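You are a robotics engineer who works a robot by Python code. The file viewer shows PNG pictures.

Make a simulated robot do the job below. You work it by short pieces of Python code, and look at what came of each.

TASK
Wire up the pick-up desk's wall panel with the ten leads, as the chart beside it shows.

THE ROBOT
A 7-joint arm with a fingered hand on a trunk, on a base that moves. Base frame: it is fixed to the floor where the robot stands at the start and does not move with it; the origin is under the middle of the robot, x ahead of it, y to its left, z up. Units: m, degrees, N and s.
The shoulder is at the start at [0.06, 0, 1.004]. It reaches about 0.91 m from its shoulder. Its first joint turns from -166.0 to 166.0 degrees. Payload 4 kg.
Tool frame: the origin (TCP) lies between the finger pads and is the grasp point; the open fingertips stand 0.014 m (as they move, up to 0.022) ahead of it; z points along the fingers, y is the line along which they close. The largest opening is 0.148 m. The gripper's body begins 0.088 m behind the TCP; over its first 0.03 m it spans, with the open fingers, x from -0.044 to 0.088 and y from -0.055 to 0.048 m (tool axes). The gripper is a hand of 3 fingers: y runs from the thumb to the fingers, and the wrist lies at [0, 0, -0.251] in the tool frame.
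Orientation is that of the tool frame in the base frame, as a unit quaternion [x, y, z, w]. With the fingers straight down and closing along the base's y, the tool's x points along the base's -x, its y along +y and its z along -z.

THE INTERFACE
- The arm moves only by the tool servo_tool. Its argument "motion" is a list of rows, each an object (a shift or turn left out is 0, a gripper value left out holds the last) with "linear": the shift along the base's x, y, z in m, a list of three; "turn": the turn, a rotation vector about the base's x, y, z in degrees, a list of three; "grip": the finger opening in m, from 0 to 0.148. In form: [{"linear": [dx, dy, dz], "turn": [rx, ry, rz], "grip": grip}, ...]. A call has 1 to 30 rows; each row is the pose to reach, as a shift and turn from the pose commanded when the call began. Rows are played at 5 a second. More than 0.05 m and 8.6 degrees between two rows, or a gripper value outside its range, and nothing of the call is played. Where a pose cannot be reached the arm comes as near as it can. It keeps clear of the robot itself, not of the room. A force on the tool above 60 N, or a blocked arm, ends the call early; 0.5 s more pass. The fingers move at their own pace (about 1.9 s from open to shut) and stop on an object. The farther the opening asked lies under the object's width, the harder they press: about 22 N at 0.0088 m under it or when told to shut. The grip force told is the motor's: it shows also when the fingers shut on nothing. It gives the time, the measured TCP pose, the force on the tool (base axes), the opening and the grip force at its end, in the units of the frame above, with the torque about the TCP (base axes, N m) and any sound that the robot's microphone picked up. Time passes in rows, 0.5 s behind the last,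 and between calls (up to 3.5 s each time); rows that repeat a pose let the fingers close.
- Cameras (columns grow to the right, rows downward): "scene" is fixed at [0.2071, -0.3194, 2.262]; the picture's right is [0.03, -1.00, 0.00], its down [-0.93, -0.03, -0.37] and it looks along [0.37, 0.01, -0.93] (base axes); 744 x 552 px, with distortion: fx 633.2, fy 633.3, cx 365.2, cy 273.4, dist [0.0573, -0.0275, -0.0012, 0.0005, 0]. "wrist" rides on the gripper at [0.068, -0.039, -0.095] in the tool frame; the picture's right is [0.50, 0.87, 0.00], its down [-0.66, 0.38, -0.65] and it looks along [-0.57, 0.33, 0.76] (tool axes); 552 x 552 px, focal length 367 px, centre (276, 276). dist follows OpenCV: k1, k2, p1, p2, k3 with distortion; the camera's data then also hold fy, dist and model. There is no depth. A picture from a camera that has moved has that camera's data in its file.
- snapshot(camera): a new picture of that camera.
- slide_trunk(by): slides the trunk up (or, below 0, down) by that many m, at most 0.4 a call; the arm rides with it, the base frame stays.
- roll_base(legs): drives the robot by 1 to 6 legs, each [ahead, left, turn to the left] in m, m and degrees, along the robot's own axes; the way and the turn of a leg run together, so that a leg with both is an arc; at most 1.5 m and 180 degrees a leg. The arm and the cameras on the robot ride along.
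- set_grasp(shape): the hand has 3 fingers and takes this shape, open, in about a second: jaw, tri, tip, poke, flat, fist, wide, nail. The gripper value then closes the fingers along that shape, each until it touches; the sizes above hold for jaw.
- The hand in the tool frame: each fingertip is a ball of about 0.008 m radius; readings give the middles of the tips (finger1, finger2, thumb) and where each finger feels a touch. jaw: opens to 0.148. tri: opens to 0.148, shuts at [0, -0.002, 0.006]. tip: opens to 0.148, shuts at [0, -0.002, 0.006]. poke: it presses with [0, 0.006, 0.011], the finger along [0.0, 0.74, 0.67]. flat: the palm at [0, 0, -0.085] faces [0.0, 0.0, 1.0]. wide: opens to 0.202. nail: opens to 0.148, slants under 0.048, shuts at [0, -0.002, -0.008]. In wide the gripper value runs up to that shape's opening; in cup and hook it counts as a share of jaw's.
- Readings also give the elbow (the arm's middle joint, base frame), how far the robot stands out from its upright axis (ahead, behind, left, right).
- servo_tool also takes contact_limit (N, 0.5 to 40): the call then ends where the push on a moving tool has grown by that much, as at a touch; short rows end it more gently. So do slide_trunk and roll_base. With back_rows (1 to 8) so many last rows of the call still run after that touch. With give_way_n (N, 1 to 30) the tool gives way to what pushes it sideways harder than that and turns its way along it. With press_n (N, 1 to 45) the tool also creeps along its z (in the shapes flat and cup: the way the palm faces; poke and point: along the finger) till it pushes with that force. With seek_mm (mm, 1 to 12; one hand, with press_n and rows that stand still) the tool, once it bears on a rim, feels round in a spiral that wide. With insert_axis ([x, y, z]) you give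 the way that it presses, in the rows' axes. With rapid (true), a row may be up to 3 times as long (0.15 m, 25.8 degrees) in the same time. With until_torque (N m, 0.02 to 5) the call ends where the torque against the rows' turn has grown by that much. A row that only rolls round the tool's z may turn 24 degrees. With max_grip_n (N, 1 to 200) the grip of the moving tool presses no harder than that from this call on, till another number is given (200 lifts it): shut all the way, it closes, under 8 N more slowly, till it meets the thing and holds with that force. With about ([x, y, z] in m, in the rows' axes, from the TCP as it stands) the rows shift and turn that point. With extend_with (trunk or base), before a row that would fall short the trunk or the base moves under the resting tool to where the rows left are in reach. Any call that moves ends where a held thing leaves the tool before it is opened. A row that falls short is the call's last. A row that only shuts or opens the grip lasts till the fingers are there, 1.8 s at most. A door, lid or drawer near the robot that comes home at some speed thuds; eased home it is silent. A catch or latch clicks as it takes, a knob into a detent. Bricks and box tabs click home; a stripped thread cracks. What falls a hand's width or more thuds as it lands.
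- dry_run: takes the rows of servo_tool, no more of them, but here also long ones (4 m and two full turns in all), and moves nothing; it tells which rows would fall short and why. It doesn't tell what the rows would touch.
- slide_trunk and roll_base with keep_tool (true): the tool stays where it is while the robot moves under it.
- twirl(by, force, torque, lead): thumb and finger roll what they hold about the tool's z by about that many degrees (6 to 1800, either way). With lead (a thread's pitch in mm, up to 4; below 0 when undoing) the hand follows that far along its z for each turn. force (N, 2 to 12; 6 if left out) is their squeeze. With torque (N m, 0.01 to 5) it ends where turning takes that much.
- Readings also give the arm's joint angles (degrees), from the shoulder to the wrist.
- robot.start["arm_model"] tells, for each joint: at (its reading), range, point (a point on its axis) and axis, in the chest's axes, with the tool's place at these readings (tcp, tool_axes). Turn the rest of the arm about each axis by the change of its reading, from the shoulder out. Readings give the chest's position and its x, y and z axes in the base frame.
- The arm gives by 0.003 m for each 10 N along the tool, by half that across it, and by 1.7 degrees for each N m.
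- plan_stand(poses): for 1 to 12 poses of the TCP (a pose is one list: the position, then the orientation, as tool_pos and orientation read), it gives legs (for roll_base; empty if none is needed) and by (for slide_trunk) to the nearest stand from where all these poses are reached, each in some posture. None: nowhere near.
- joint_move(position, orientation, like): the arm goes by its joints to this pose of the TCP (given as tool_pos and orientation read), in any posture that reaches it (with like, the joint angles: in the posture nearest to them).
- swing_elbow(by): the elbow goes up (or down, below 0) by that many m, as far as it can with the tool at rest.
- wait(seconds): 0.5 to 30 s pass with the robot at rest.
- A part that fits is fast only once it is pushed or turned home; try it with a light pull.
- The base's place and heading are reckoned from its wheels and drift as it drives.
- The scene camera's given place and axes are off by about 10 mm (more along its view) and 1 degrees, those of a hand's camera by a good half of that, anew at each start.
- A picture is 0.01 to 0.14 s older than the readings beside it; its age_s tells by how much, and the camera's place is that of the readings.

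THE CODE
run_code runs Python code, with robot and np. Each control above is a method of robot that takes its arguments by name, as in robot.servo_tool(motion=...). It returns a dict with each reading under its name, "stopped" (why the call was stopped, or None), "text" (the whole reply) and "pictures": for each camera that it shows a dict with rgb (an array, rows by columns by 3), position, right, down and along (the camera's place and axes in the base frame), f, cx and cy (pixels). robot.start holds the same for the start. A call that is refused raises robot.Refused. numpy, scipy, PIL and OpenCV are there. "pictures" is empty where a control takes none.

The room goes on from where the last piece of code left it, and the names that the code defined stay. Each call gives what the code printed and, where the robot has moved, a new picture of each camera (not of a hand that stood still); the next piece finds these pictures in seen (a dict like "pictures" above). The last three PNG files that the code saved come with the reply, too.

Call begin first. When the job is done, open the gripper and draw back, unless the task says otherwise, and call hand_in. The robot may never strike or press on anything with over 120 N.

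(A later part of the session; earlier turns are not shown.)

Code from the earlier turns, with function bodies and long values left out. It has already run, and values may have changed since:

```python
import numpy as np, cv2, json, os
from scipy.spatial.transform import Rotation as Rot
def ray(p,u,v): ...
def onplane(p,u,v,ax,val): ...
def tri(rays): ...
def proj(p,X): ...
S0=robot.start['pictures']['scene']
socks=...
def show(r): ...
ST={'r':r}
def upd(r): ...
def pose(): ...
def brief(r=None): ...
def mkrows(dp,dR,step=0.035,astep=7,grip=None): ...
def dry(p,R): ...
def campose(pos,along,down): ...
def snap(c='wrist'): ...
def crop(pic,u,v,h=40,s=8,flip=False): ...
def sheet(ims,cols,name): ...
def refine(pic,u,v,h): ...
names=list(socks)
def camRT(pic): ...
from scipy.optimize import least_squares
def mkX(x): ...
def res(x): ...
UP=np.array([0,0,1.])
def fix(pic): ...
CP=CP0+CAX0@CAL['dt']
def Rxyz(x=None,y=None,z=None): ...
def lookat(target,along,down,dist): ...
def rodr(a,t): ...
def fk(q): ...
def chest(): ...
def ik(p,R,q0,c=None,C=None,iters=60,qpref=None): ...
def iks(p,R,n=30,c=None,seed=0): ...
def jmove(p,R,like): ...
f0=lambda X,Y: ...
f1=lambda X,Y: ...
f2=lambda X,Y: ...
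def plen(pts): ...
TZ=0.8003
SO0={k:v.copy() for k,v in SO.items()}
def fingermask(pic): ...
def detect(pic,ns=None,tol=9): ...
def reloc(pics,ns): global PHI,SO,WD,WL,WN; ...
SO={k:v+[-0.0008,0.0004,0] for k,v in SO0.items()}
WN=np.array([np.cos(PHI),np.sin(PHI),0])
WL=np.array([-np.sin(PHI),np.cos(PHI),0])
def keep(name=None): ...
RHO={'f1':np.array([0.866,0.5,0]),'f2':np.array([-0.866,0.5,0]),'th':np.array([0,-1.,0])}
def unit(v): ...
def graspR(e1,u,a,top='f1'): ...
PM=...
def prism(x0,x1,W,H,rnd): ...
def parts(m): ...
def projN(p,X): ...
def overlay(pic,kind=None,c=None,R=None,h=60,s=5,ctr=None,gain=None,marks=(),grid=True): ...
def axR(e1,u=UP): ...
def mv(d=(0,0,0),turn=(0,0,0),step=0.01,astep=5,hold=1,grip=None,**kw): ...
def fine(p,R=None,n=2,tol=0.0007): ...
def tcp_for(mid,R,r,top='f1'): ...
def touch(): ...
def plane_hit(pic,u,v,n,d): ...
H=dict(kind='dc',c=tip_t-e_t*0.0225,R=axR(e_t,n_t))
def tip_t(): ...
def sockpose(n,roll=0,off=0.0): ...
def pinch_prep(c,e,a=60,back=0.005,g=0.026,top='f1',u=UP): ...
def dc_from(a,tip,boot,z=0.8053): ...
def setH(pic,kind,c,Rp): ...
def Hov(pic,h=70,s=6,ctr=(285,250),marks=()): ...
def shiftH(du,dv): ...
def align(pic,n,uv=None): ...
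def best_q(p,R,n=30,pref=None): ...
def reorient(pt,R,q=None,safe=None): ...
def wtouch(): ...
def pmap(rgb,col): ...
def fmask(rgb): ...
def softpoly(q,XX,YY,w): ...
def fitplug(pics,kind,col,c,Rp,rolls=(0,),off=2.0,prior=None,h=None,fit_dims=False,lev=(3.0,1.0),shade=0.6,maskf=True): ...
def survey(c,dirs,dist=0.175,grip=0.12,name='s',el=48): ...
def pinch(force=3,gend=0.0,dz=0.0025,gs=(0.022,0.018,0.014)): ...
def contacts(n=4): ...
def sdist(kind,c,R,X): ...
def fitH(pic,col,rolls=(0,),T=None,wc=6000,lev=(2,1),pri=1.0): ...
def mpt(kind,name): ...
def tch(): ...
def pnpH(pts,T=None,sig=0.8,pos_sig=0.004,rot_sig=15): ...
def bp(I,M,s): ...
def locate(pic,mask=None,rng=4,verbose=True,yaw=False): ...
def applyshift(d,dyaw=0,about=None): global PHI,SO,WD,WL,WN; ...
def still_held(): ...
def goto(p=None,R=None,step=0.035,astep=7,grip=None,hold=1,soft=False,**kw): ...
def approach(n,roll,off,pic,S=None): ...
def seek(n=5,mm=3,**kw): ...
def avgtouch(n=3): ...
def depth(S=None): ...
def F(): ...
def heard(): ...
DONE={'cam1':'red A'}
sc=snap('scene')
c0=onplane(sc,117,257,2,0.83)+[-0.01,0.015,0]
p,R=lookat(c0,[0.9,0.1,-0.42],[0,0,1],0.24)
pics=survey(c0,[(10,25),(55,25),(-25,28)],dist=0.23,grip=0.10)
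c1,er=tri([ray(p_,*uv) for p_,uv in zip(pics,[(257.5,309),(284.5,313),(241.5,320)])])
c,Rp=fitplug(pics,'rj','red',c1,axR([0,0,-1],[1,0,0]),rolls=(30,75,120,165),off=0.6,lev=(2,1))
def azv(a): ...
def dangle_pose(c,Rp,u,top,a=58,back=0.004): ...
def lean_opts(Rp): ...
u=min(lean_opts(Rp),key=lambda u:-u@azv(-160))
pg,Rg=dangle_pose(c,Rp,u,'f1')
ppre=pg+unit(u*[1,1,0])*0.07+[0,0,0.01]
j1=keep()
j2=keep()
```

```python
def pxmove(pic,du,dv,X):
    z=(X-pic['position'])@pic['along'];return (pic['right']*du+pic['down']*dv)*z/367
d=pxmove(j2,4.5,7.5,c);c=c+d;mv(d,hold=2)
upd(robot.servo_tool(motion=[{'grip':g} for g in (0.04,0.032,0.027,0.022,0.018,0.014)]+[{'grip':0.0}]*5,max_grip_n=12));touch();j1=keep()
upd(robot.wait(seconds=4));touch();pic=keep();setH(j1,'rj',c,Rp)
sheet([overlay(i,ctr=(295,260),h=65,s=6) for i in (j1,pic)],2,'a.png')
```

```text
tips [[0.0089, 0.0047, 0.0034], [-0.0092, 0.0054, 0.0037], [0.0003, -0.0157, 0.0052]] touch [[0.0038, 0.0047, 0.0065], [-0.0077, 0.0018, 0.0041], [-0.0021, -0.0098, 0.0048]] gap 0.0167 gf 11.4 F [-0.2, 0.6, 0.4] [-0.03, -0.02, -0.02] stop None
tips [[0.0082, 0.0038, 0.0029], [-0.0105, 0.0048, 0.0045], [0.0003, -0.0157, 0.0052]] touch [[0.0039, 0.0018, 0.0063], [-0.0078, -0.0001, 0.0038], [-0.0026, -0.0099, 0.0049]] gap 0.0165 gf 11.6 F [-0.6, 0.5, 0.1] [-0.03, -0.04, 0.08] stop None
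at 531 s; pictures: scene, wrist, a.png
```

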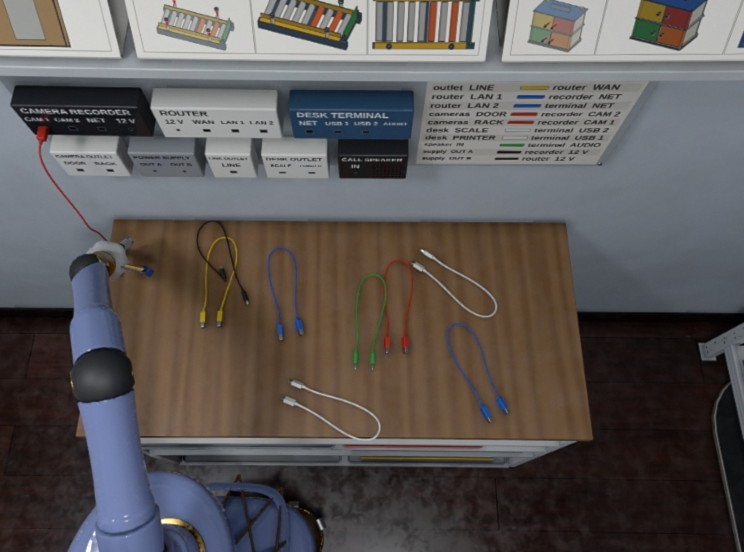

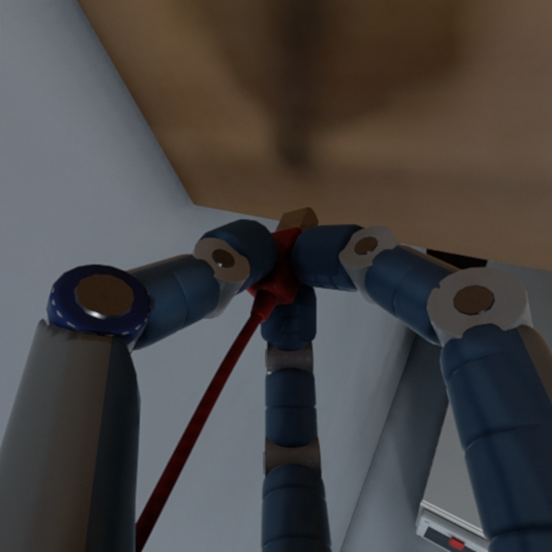

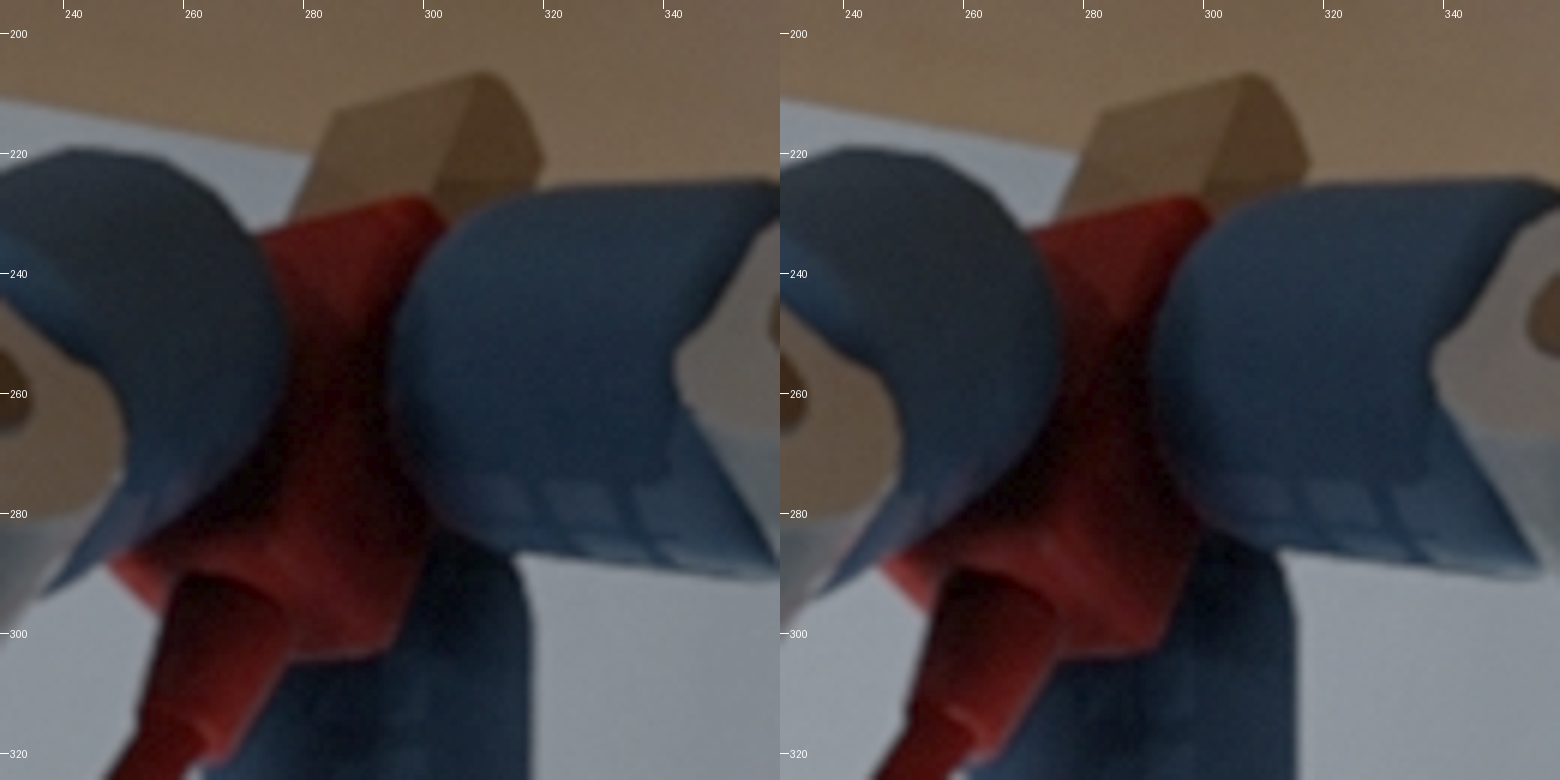

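```python
upd(robot.servo_tool(motion=[{'grip':0.0}]*3,max_grip_n=6));T=avgtouch(3)
def initH(kind,top,a,face='y',back=0.004):
    a=np.radians(a);rho=RHO[top];zt=np.array([0,0,1.]);e=zt*np.sin(a)+rho*np.cos(a);u=rho*np.sin(a)-zt*np.cos(a)
    M=np.array([e,u,np.cross(e,u)]).T if face=='y' else np.array([e,np.cross(u,e),u]).T
    H.update(kind=kind,R=Rot.from_matrix(M),c=-rho*0.005+zt*0.005+e*back)
initH('rj','f1',62)
pnpH({'n+-':(308.7,206.7),'n--':(283.7,213.3),'f+-':(298.2,227.3),'r+-':(275.3,284.5),'r++':(293.2,302.5),'r--':(245.8,288.3),'boot':(258.7,317)},T)
pic=keep();Hov(pic,ctr=(295,260)).save('a.png')
for roll in (0,180):
    p,R=sockpose('rack',roll,0.03);print(roll,p,'z',R.apply([0,0,1]),'cam',R.apply(CP),'turn',(R*pose()[1].inv()).as_rotvec(degrees=True),[ (round(m),q.round()) for m,q,P in iks(p,R,12)[:2]])
```

```text
dx [ 0.4 -1.2  0.2 -3.3  3.3 -3.1] sd [0.4 0.3 0.6 1.3 0.6 0.6] res [-0.6 -0.2  0.4  0.1  0.4  0.2 -0.5  0.  -0.5  0.5 -0.5 -0.3  1.5 -0.3  2.3  1.7]
c [-0.0023 -0.0028  0.0087] e [0.3914 0.161  0.906 ] y [ 0.8129  0.4008 -0.4225] contacts [array([-5.5, -2.3,  6.3]), array([-5.1, -1.8, -6.1])]
0 [0.7809 0.2453 1.1365] z [ 0.9239 -0.3817  0.026 ] cam [-0.0649  0.0716 -0.0717] turn [ 92.0742 -49.2894 -76.8155] [(57, array([-71.,  59., -66.,  90.,  95., -28., -61.])), (53, array([-71.,  59., -66.,  90., -84.,  28., 119.]))]
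180 [0.7815 0.232  1.134 ] z [ 0.8863  0.4624 -0.026 ] cam [-0.0583 -0.077   0.0717] turn [-52.7042 -72.8675  48.9178] [(20, array([ -49.,   45.,  -60.,  106.,  -27.,  -63., -152.])), (11, array([-46.,  42., -55., 106., 153.,  61.,  24.]))]
at 533 s; pictures: scene, wrist, a.png
```

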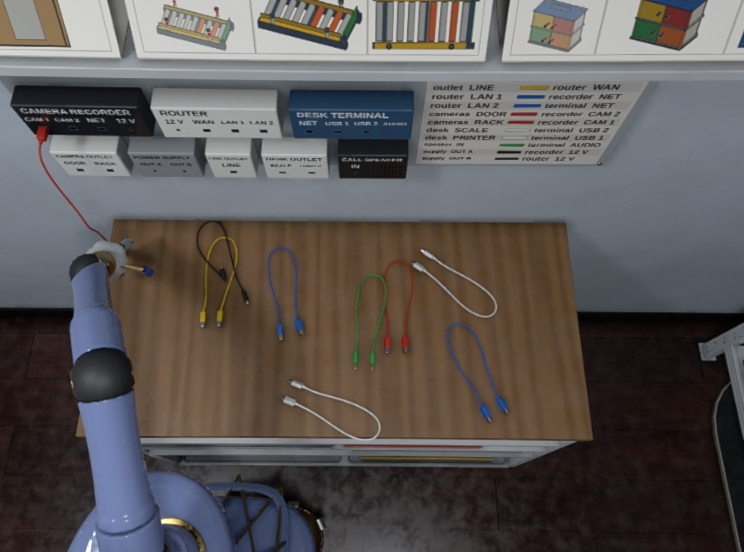

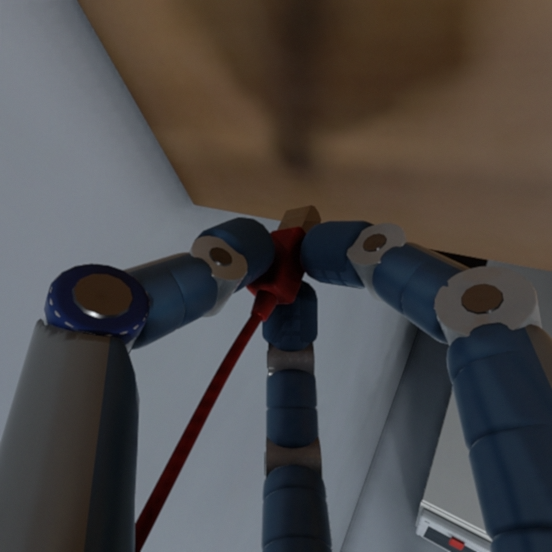

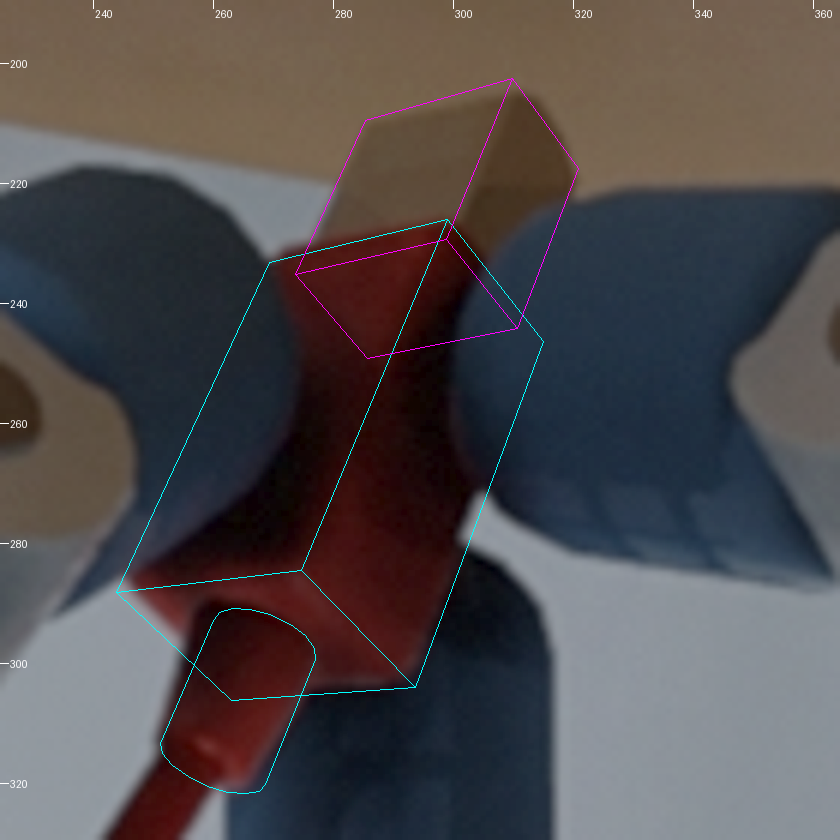

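```python
def sdist(kind,c,R,X):
    m=PM[kind];x=R.inv().apply(X-c)
    if m['rnd']: return np.hypot(x[1],x[2])-m['W']/2
    q=np.abs(x[1:])-np.array([m['W'],m['H']])/2+0.001
    return np.linalg.norm(np.maximum(q,0))+min(q.max(),0)-0.001-m.get('skin',0.001)
def slerp(Ra,Rb,f): return Rot.from_rotvec(f*(Rb*Ra.inv()).as_rotvec())*Ra
def dry2(way):
    p0,R0=pose();rows=[];pa,Ra=p0,R0
    for p,R in way:
        n=max(2,int(np.ceil(max(np.linalg.norm(p-pa)/0.06,np.degrees((R*Ra.inv()).magnitude())/15))))
        for i in range(1,n+1):
            rows.append({'linear':[float(x) for x in pa+(p-pa)*i/n-p0],'turn':[float(x) for x in (slerp(Ra,R,i/n)*R0.inv()).as_rotvec(degrees=True)]})
        pa,Ra=p,R
    return robot.dry_run(motion=rows[:30])['text'].split('\n')[0]
p,R=sockpose('rack',180,0.03);R0=pose()[1]
way=[(np.array([0.73,0.26,1.0]),slerp(R0,R,0.55)),(p-WN*0.04,R),(p,R)]
t=dry2(way);print(t)
if 'every' in t:
    for w in way[:2]: goto(*w,step=0.02,astep=5,hold=1);brief()
    j1=keep();L=locate(j1)
    goto(p,R,step=0.015,hold=2);T=avgtouch(3);touch();pic=keep();L=locate(pic)
    Hov(pic,ctr=(295,245),h=80,s=6,marks=[SO['rack']+L[0]]).save('a.png')
```

```text
every row is in reach
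stop None pos [0.7307, 0.2587, 1.0024] q [0.617, -0.573, 0.306, -0.444] F [-0.1, 0.7, 0.2] gap 0.0156 gf 5.9 J [-67.0, 48.9, -63.5, 114.0, -27.3, -34.1, -108.2]
stop None pos [0.7395, 0.2316, 1.1323] q [0.679, -0.225, 0.484, -0.504] F [0.1, -0.9, -0.4] gap 0.0163 gf 6.3 J [-62.2, 58.0, -80.1, 115.5, -21.4, -73.5, -137.0]
locate n,t,z [-1.94 -0.33  0.14] ncc 0.98 px 9652
tips [[0.0091, 0.0052, 0.0043], [-0.0104, 0.0059, 0.0037], [-0.0005, -0.0151, 0.0056]] touch [[0.0044, 0.0015, 0.0065], [-0.0085, 0.0007, 0.0035], [-0.0032, -0.0089, 0.005]] gap 0.0165 gf 5.9 F [0.0, 0.2, -0.7] [0.17, -0.05, -0.42] stop None
locate n,t,z [-0.6  -0.77 -0.37] ncc 0.95 px 9558
at 541 s; pictures: scene, wrist, a.png
```

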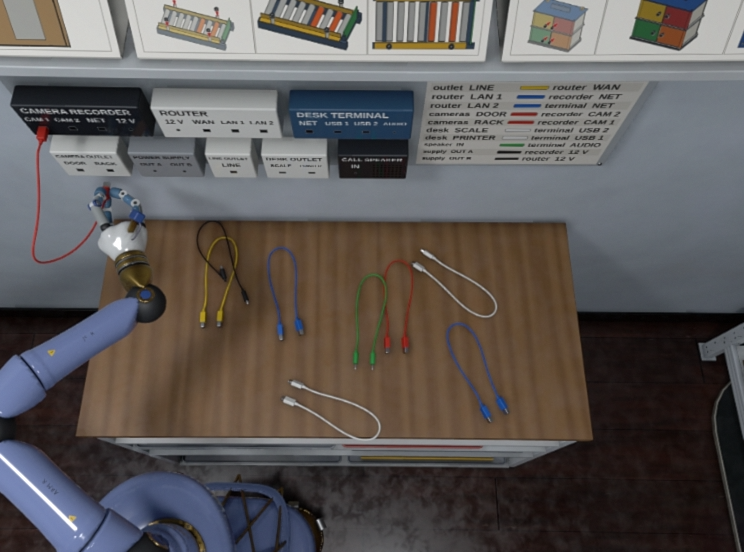

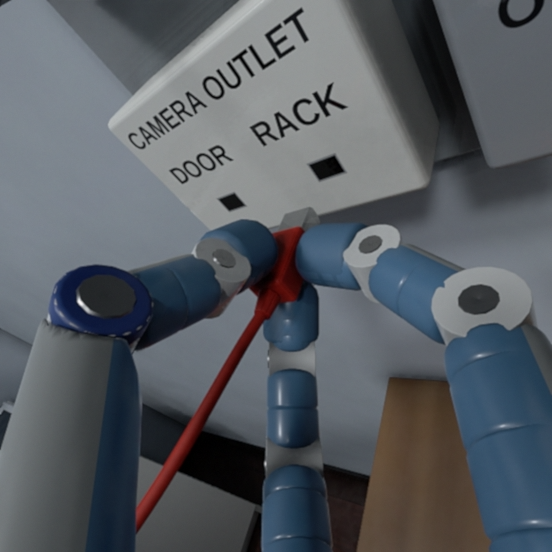

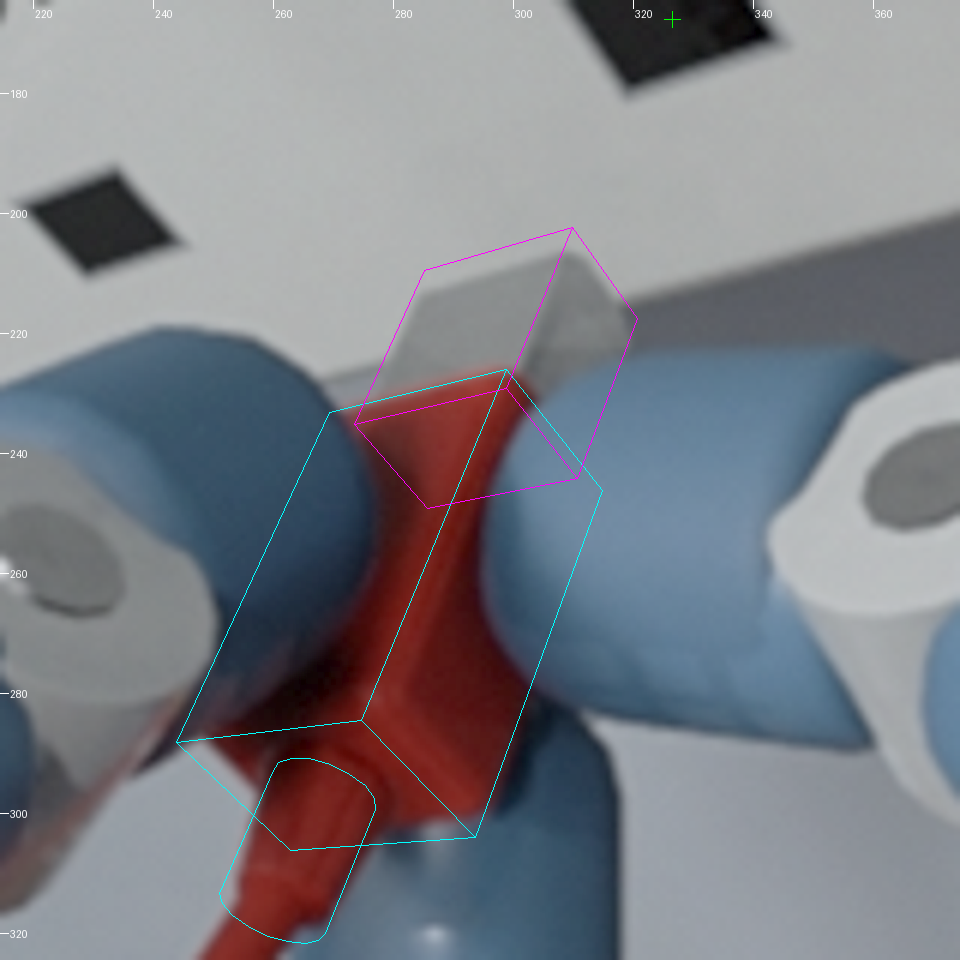

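```python
pnpH({'n+-':(309.3,206.5),'n--':(284.5,213.5),'f+-':(299.5,227),'r+-':(278,282),'r++':(295.5,300),'r--':(248,285.5),'boot':(261.5,314)},T)
def tipS(pic=None):
    pic=pic or keep();d=pic['tp']+pic['tR'].apply(tip_t())-ST['S'];return np.array([d@WN,d@WL,d[2]])*1000
def lineup(n,roll,pic,off=0.012):
    L=locate(pic);S=SO[n]+L[0];approach(n,roll,off,pic,S);pic=keep();L2=locate(pic)
    if L2 is not None and L2[1]>0.75: S=SO[n]+L2[0]
    ST['S']=S;ST['n']=n;d=tipS(pic);print('before',d.round(1))
    mv((-WL*d[1]-UP*d[2]+WN*(-d[0]-4))/1000,hold=1);return pic
def push(grip=20,maxF=17,first=True,stop_at=None):
    m=PM[H['kind']];Ln=m['Ln']*1000;ims=[]
    if first:
        r=mv(WN*0.012,step=0.001,contact_limit=3);ims.append(keep());print('touch',tipS(ims[-1]).round(1),F(),(r['stopped'] or '')[:40])
    upd(robot.servo_tool(motion=[{'grip':0.0}]*2,max_grip_n=grip));snapd=False
    for k in range(14):
        f=F();lat=np.clip((WL*f[1]+UP*f[2])*0.0003,-0.0008,0.0008)
        r=mv(WN*0.002+lat,hold=2);pic=keep();d=tipS(pic);f=F();h=heard();print(k,d.round(1),f,r['gripper_force'],h,r['stopped'] or '')
        if h and 'thud' not in h[0]: snapd=True;break
        if len(tch())<2: print('lost');break
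        if (f[0]<-7 and d[0]<3.2) or f[0]<-maxF or d[0]>Ln+4: break
        if stop_at and d[0]>stop_at: break
    ims.append(pic)
    if snapd:
        mv(WN*0.001,hold=1);mv(-WN*0.0035,step=0.002,hold=1);print('seated',tipS().round(1),F())
    return snapd,ims
j1=lineup('rack',180,pic)
ok,ims=push()
sheet([Hov(i,h=60,s=5,ctr=(295,240)) for i in [j1]+ims],3,'a.png')
```

```text
dx [ 0.5  0.4  0.5  0.8 -1.4 -1.9] sd [0.3 0.2 0.4 1.2 0.5 0.5] res [-0.1 -0.   0.1  0.1  0.9 -0.9 -0.2 -0.7 -0.6  0.8 -0.8  0.5  1.1  0.2  0.5 -0.7 -0.6]
c [-0.0018 -0.0024  0.0092] e [0.3542 0.169  0.9198] y [ 0.8188  0.4192 -0.3923] contacts [array([0.6, 7.9, 1.1]), array([-6.5, -1.7,  5.9]), array([-5.8, -2.5, -5.9])]
locate n,t,z [-0.6  -0.77 -0.37] ncc 0.95 px 9558
move [15.7  0.4 -1.4] [-1.  -1.4 -2. ]
locate n,t,z [-0.89 -0.15  0.03] ncc 0.96 px 8152
before [-11.5  -1.1  -0.2]
touch [ 4.2  0.1 -1.2] [-1.4 -0.3  0. ] stopped in row 12: the force on the tool
0 [ 5.1 -0.3 -0.5] [-3.8 -2.3 -0.8] 20.2 [] 
1 [ 7.5 -0.8 -0.7] [-3.9 -2.5 -0.6] 20.2 [] 
2 [ 7.9 -1.4 -1.1] [-5.3 -1.9 -0.1] 20.3 [] 
3 [ 9.8 -1.3 -0.7] [-7.3 -1.1  0.6] 19.6 [] 
4 [ 8.7 -2.9 -0.6] [-9.3 -1.2 -1. ] 20.1 [] 
5 [11.1 -2.1 -0.5] [-12.9  -0.9  -1.2] 20.3 [] 
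6 [13.  -2.1  0. ] [-11.9   1.1  -0.1] 20.2 [] 
7 [14.8 -1.4 -0.9] [-13.7  -0.2  -0.1] 20.1 ['heard: snap'] 
seated [14.6 -1.2 -0.9] [-8.   1.6  0.8]
at 557 s; pictures: scene, wrist, a.png
```

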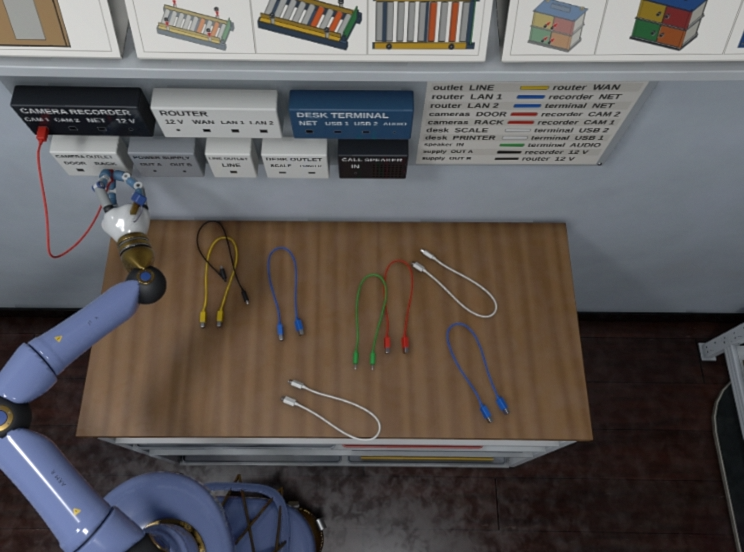

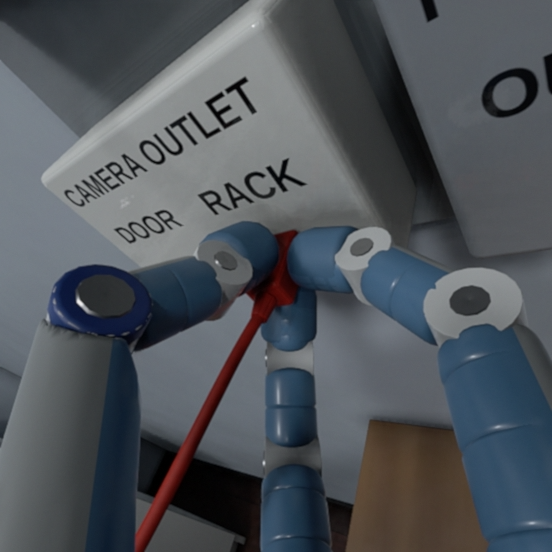

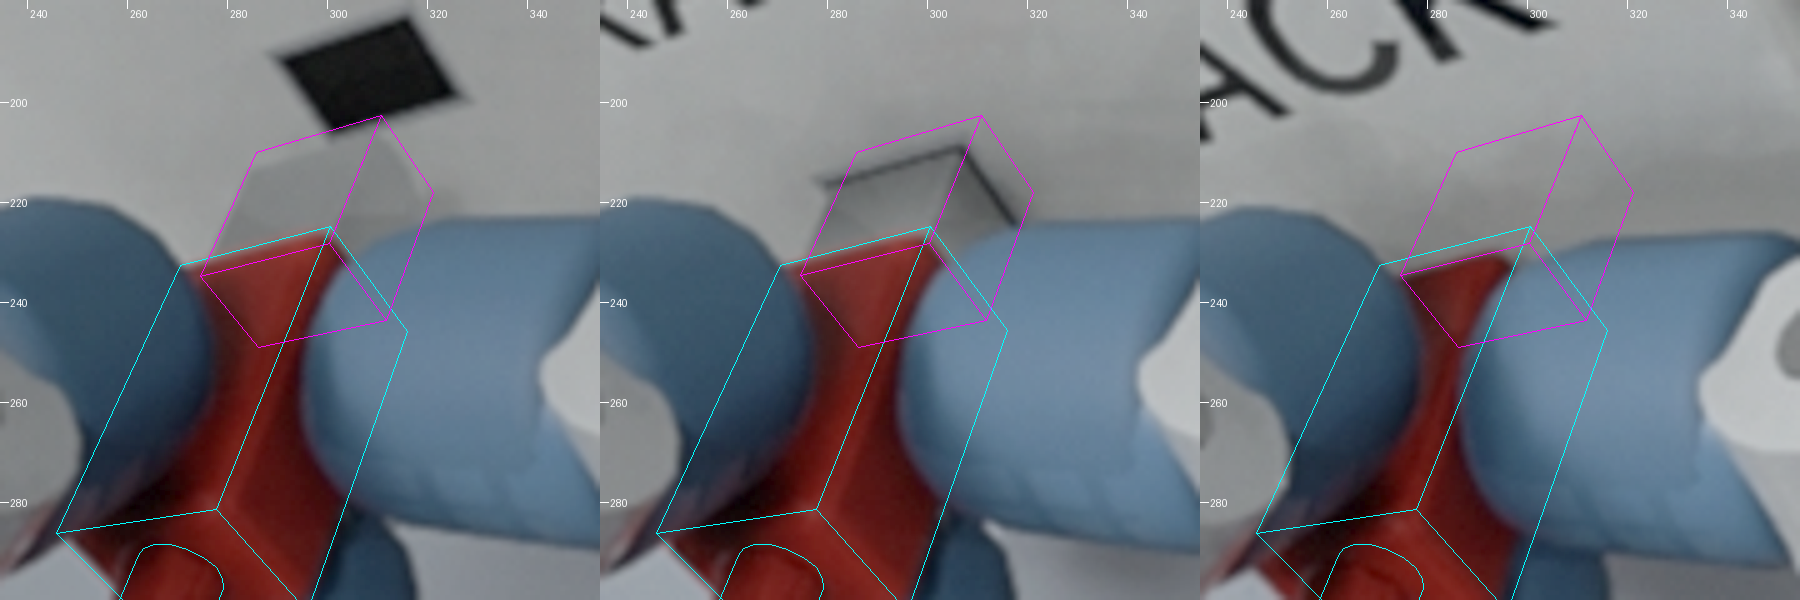

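```python
def release(g=0.028,back=0.07,side=0.0):
    f=F()
    if f[0]<-1.5: mv(WN*max(f[0]*0.0005,-0.005),step=0.002,hold=0)
    upd(robot.servo_tool(motion=[{'grip':g,'linear':[float(x) for x in -WN*0.001*i]} for i in (1,2,3,3)],max_grip_n=200));print('open',F(),ST['r'].get('touch'))
    zt=pose()[1].apply([0,0,1]);mv(-unit(zt+WN)*0.02,step=0.01,hold=0);j=keep()
    r=mv(-zt*back,step=0.015,grip=0.045,contact_limit=3);print('withdrawn',r['stopped'],heard());return j,keep()
j1,j2=release();DONE['rack']='red A'
sheet([overlay(i,h=100,s=4,ctr=proj(i,ST['S']-WN*0.02),gain=0.7) for i in (j1,j2)],2,'a.png');brief();print(ST['r']['elbow'])
```

```text
open [ 0.5 -0.6  0.3] None
withdrawn None []
stop None pos [0.7392, 0.196, 1.1337] q [0.674, -0.227, 0.504, -0.49] F [-1.0, 0.0, -0.7] gap 0.0453 gf 0.1 J [-59.5, 58.6, -81.0, 117.1, -20.9, -76.1, -138.5]
[0.2875, 0.3031, 1.2376]
at 564 s; pictures: scene, wrist, a.png
```

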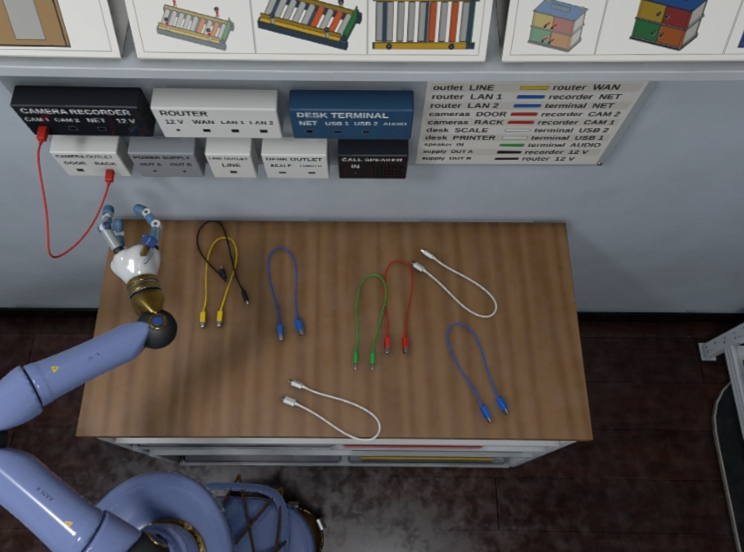

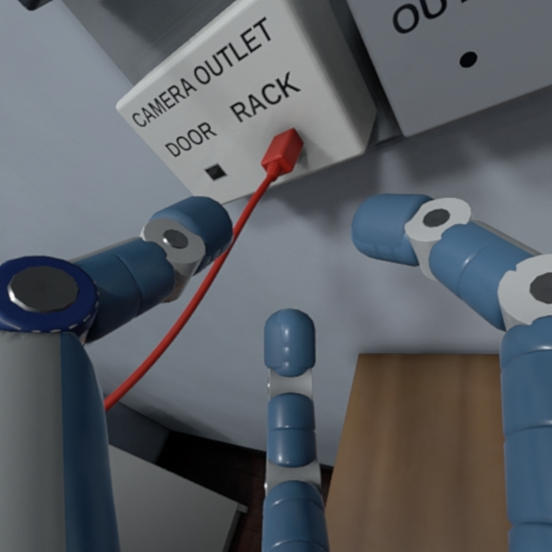

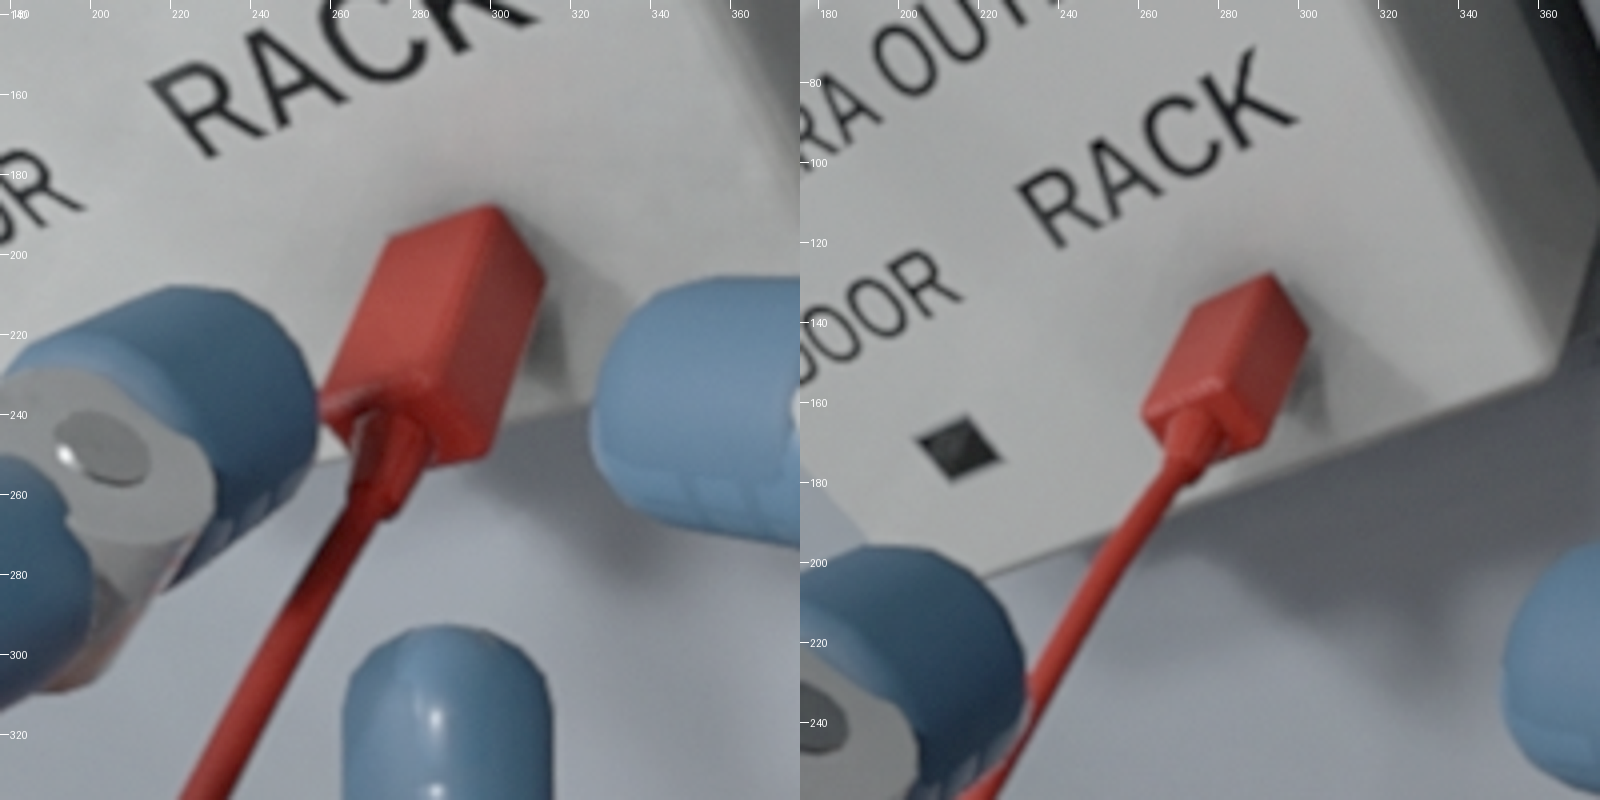

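```python
P3=[SO0[n] for n in names];P2=[np.array(socks[n],float) for n in names]
for X,uv in [((0.8941,0.3623,TZ),(113,219.5)),((0.789,0.336,0.806),(114.7,256.5)),((0.784,0.1635,0.806),(183.8,262.5)),((0.646,0.0905,0.808),(204,316.3)),((0.649,0.049,0.809),(222,315.5)),((0.4605,0.1085,0.808),(184.5,392))]:
    P3+=[np.array(X)]*3;P2+=[np.array(uv,float)]*3
def mkS(x,base=S0):
    M=Rot.from_rotvec(x[3:]).as_matrix()@camRT(S0)[1];q=dict(base);q['position']=S0['position']+x[:3];q['right'],q['down'],q['along']=M.T;return q
s=least_squares(lambda x:np.r_[(projN(mkS(x),np.array(P3))-np.array(P2)).ravel()/0.6,x[:3]/0.012,x[3:]/0.02],np.zeros(6),loss='soft_l1');SX=s.x;print(SX,np.std(s.fun))
def scene():
    q=mkS(SX,snap('scene'));q['position']=q['position']+(SO['line']-SO0['line'])*[1,1,0];return q
sc=scene()
def sp(u,v,z=0.807): return onplane(sc,u,v,2,z)
print(sp(405,342),sp(387,343))
goto(pose()[0]+[-0.04,-0.08,0.0])
p,R=lookat([0.60,-0.12,0.81],[0.67,0,-0.74],[1,0,0],0.3)
def reorient(pt,R,q=None,safe=None):
    b=ST['r']['robot x, y, heading']
    ps=np.array([0.58,b[1],1.08]) if safe is None else np.array(safe)
    if q is None: q=best_q(pt,R)
    p0,R0=pose()
    if p0[2]<0.97: goto(p0+[0,0,1.0-p0[2]])
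    p0=pose()[0]
    if p0[0]>0.64: goto([0.62,p0[1],min(p0[2],1.2)],soft=True)
    qs,e,_=ik(ps,R,q)
    r=jmove(ps,R,qs);print('J',r['joint angles'],r['stopped'] or '')
goto([0.62,0.02,1.15],soft=True);brief();print(ST['r']['elbow'])
reorient(p,R,[0,25,0,100,0,55,-55],safe=[0.55,-0.05,1.05])
r=upd(robot.roll_base(legs=[[0.008,-0.32,0]]));print(r['robot x, y, heading'],r['stands out'])
c0=sp(405,342);pics=survey(c0,[(80,48),(0,55),(-80,48)]);brief()
c,Rp=fitplug(pics,'rj','red',c0,axR([-1,0,0]),rolls=(0,45,90,135),off=0.6,lev=(5,1.5))
sheet([overlay(p_,'rj',c,Rp) for p_ in pics],3,'a.png')
```

```text
[-0.0122  0.0023  0.0088 -0.0022 -0.0013  0.0164] 0.5714814507183331
[ 0.6039 -0.3878  0.807 ] [ 0.5993 -0.3451  0.807 ]
stop None pos [0.619, 0.0209, 1.1495] q [0.674, -0.229, 0.504, -0.49] F [-0.1, 0.3, 0.3] gap 0.0457 gf 0.0 J [-39.0, 49.9, -88.2, 132.7, -41.1, -107.9, -145.9]
[0.3371, 0.2037, 1.2816]
J [12.9, 16.7, -3.4, 93.7, 1.0, 68.4, -76.4] 
[0.0616, -0.2554, 0.2] [0.564, 0.331, 0.308, 0.306]
stop None pos [0.6032, -0.3531, 0.8479] q [0.817, 0.577, -0.006, 0.007] F [0.3, 0.4, 0.6] gap 0.1198 gf 0.3 J [-8.4, 41.9, -27.9, 97.5, 24.2, 46.5, -10.2]
fit c [ 0.6068 -0.383   0.8089] e [-0.9975 -0.0713 -0.0025] roll 59.4 off [-0.3 -0.2 -0.   0.4 -0.4 -0.4] costs [(484, 59), (484, 59), (571, 160), (571, -20)]
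at 583 s; pictures: scene, wrist, a.png
```

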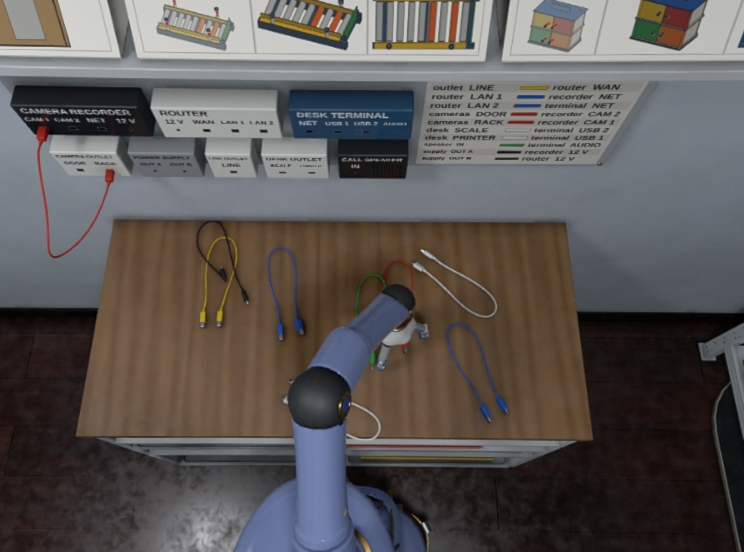

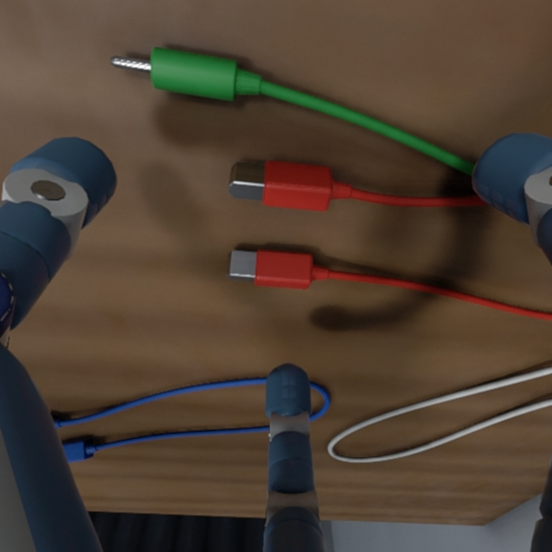

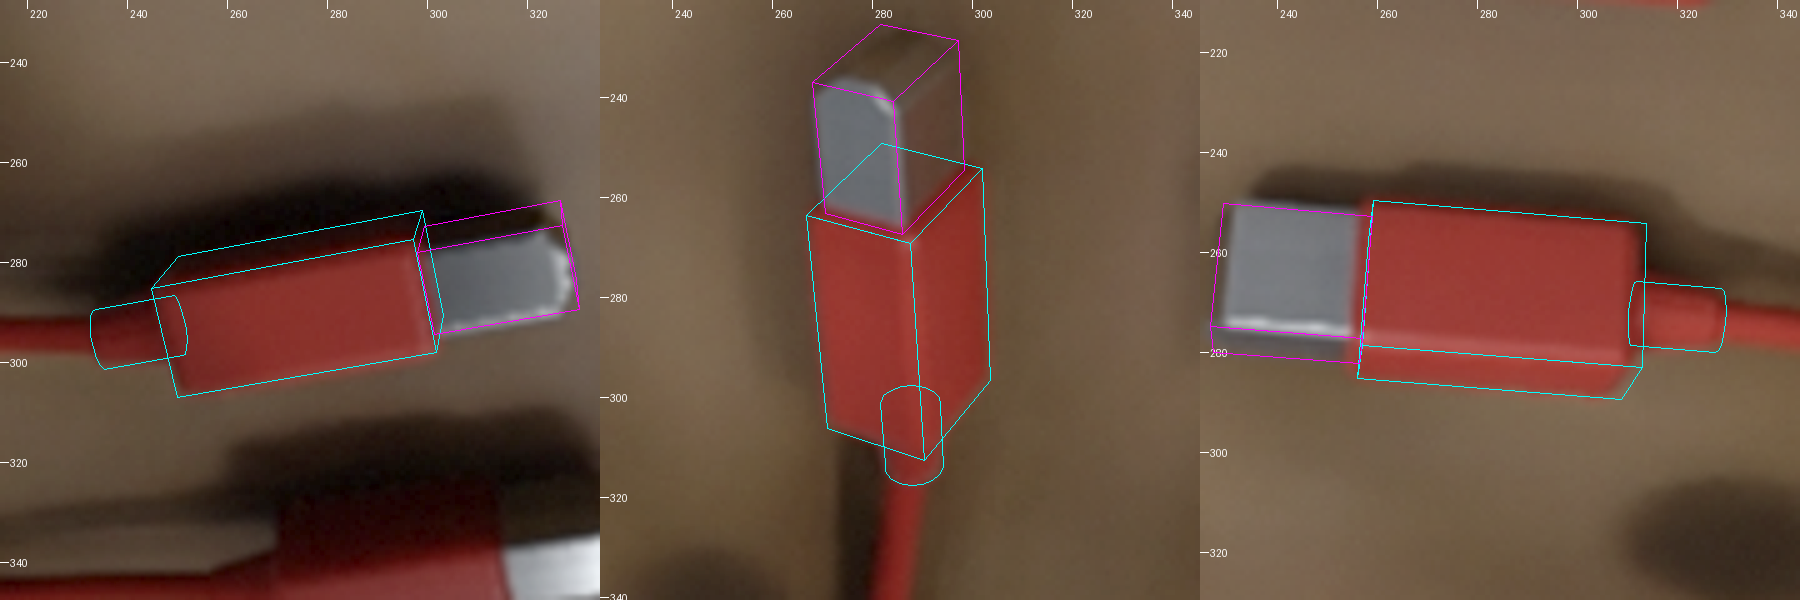

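```python
def table_pinch(c,e,a=52,back=0.006,top='th',g=0.03,force=6,like=None,gend=0.004,reo=True):
    e=unit(np.array(e)*[1,1,0]);R=graspR(e,UP,a,top);p=c+R.apply([0,0,-0.01])+[0,0,0.06]
    if reo:
        reorient(p,R,like)
        goto(p+[0,0,0.03],R,grip=g,max_grip_n=200)
    pg,R=pinch_prep(c,e,a=a,back=back,g=g,top=top)
    i1,i2=pinch(force,gend,dz=0.003,gs=tuple(np.linspace(g-0.004,0.012,4)));wtouch()
    mv([0,0,0.012],step=0.004);touch();return i1,i2,keep()
e=Rp.apply([1,0,0]);R=graspR(-e*[1,1,0],UP,48,'th')
for m,q,P in iks(c,R,30)[:5]: print(round(m),q.round())
ims=table_pinch(c,-e,a=48,back=0.0,g=0.032)
sheet([overlay(i,ctr=(310,260),h=60,s=4) for i in ims],3,'a.png');brief()
```

```text
17 [ 86.  83.  69. 130.  33. -41.  70.]
16 [ 29.  42.   3. 131. 147.  41.   3.]
16 [ -9.  52. -39. 131. 139.  59.  35.]
16 [ -11.   53.  -41.  131.  -41.  -61. -143.]
16 [ 10.  44. -17. 131. 142.  48.  18.]
J [-51.0, -13.7, -48.8, 134.0, 136.8, -9.2, 34.9] 
tips [[0.021, 0.0118, 0.0058], [-0.0199, 0.0113, 0.0062], [-0.0002, -0.0237, 0.0061]] touch [None, [-0.0358, 0.0231, -0.0018], None] gap 0.0314 gf 0.1 F [-0.2, -0.5, -0.1] None stop stopped in row 4: the force on the tool changed by as much as was asked; the commanded pose now lies on the row's line, as far along as the tool got
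tips [[0.011, 0.0046, 0.0049], [-0.0097, 0.0042, 0.0041], [0.0002, -0.009, 0.0021]] touch [[0.0066, 0.007, 0.0133], [-0.0058, 0.0059, 0.0107], None] gap 0.0127 gf 6.0 F [1.0, 0.5, -0.2] [-0.3, -0.1, -0.31] stop None
[ 0.6155 -0.3893  0.8126]
[ 0.6135 -0.377   0.8152]
tips [[0.011, 0.0046, 0.0049], [-0.0097, 0.0042, 0.0041], [0.0002, -0.009, 0.0021]] touch [[0.0065, 0.0065, 0.0131], [-0.0063, 0.0065, 0.0111], None] gap 0.0127 gf 5.7 F [0.6, 0.7, -0.1] None stop None
stop None pos [0.6111, -0.3854, 0.8394] q [0.667, -0.625, 0.275, -0.298] F [0.6, 0.7, -0.1] gap 0.0127 gf 5.7 J [-123.2, -42.9, -145.8, 131.0, 164.2, 27.6, -24.9]
at 602 s; pictures: scene, wrist, a.png
```

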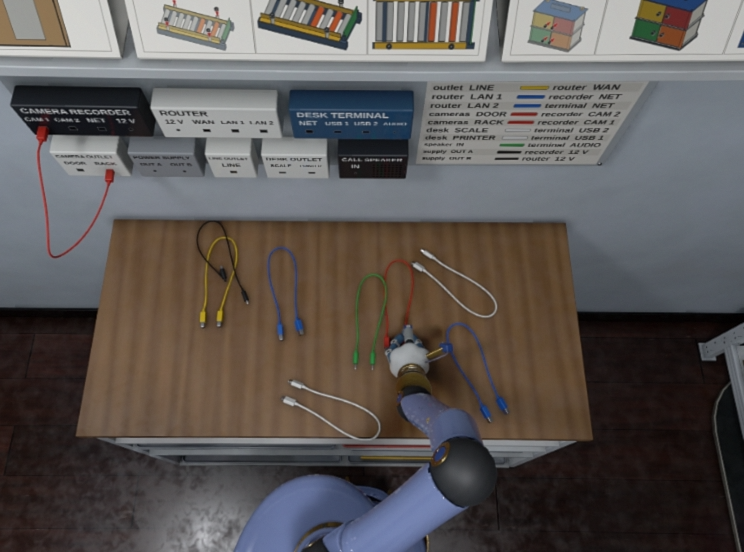

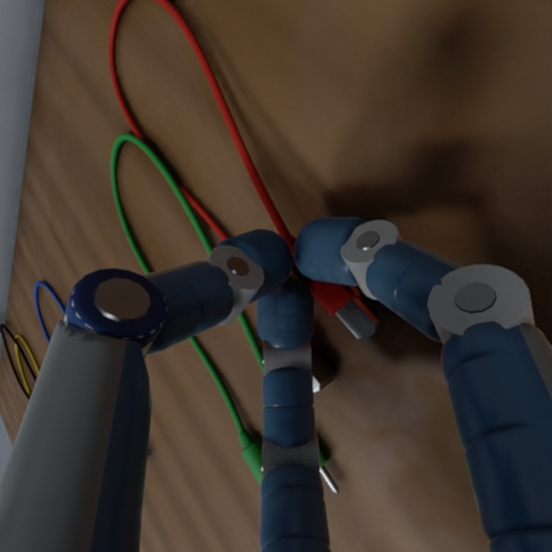

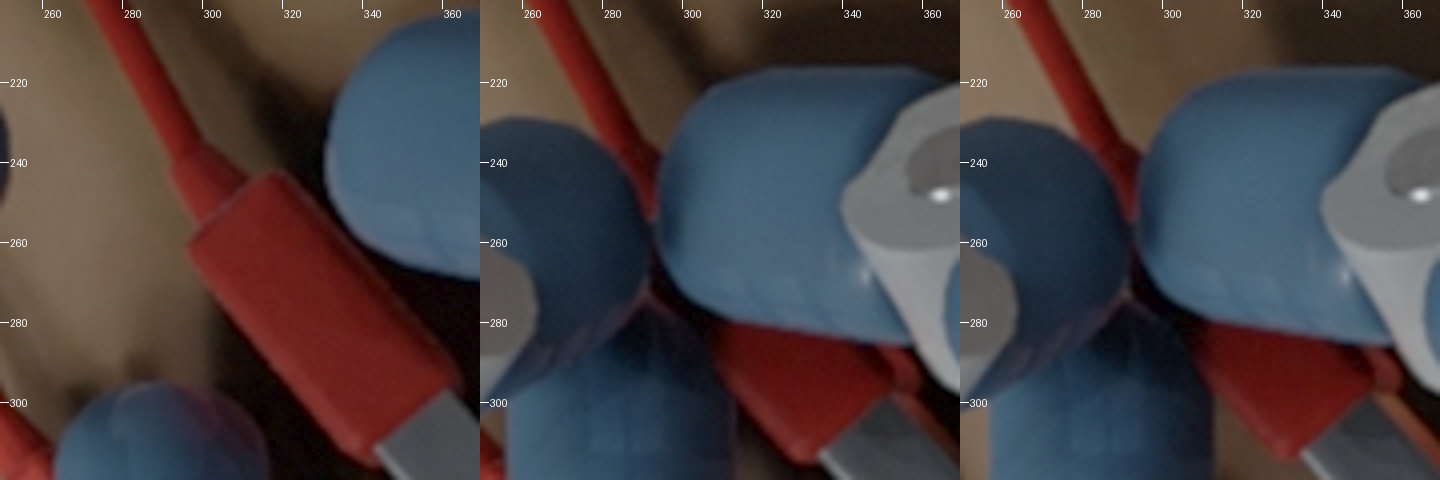

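```python
mv([0.005,-0.045,0],step=0.01);touch()
mv([0,0,-0.02],step=0.002,contact_limit=1.5);pic=keep();c0=pic['tp']+pic['tR'].apply([0,0.009,0.012]);c0[2]=0.807
mv([0,0,0.002],grip=0.032,hold=2,max_grip_n=200);mv([0,0,0.05],step=0.02)
R=lookat(c0,[0.67,0,-0.74],[1,0,0],0.175)[1]
reorient(c0+[0,0,0.1],R,[20,35,0,100,0,55,-45],safe=[0.58,-0.35,1.05])
pics=survey(c0,[(70,48),(0,55),(-80,48)]);brief()
c,Rp=fitplug(pics,'rj','red',c0,axR([-1,0,0]),rolls=(0,45,90,135),off=0.6,lev=(5,1.5))
sheet([overlay(p_,'rj',c,Rp,s=4) for p_ in pics],3,'a.png')
e=Rp.apply([1,0,0])
for top in('f1','th'):
    for m,q,P in iks(c,graspR(-e*[1,1,0],UP,45,top),20)[:3]: print(top,round(m),q.round())
```

```text
tips [[0.011, 0.0046, 0.0049], [-0.0097, 0.0042, 0.0041], [0.0002, -0.009, 0.0021]] touch [[0.007, 0.007, 0.0125], [-0.0057, 0.0059, 0.0116], None] gap 0.0127 gf 6.3 F [0.0, 0.4, -0.1] None stop None
J [18.3, 19.4, 7.2, 90.2, -2.2, 69.5, -70.5] 
stop None pos [0.6166, -0.3946, 0.8496] q [0.817, 0.576, -0.003, 0.008] F [-0.1, -0.6, 0.9] gap 0.1171 gf 0.0 J [4.0, 43.0, -17.4, 91.5, 14.9, 47.3, -6.9]
fit c [ 0.6119 -0.4274  0.8094] e [-0.9696 -0.2446 -0.0087] roll 62.5 off [-0.6  0.2 -0.2 -0.  -0.4 -0.3] costs [(480, 62), (480, 62), (604, -20), (604, 160)]
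f1 27 [ 58.  48.  27. 120. -59. -20.  64.]
f1 27 [ 28.  44.  -9. 120. 115.  41. -95.]
f1 27 [ 28.  44.  -8. 120. 115.  40. -95.]
th 27 [ 52.  46.  19. 120. 118.  25.  11.]
th 27 [ 39.  44.   5. 120. 115.  33.  19.]
th 27 [ 60.  48.  28. 120. 122.  19.   2.]
at 625 s; pictures: scene, wrist, a.png
```

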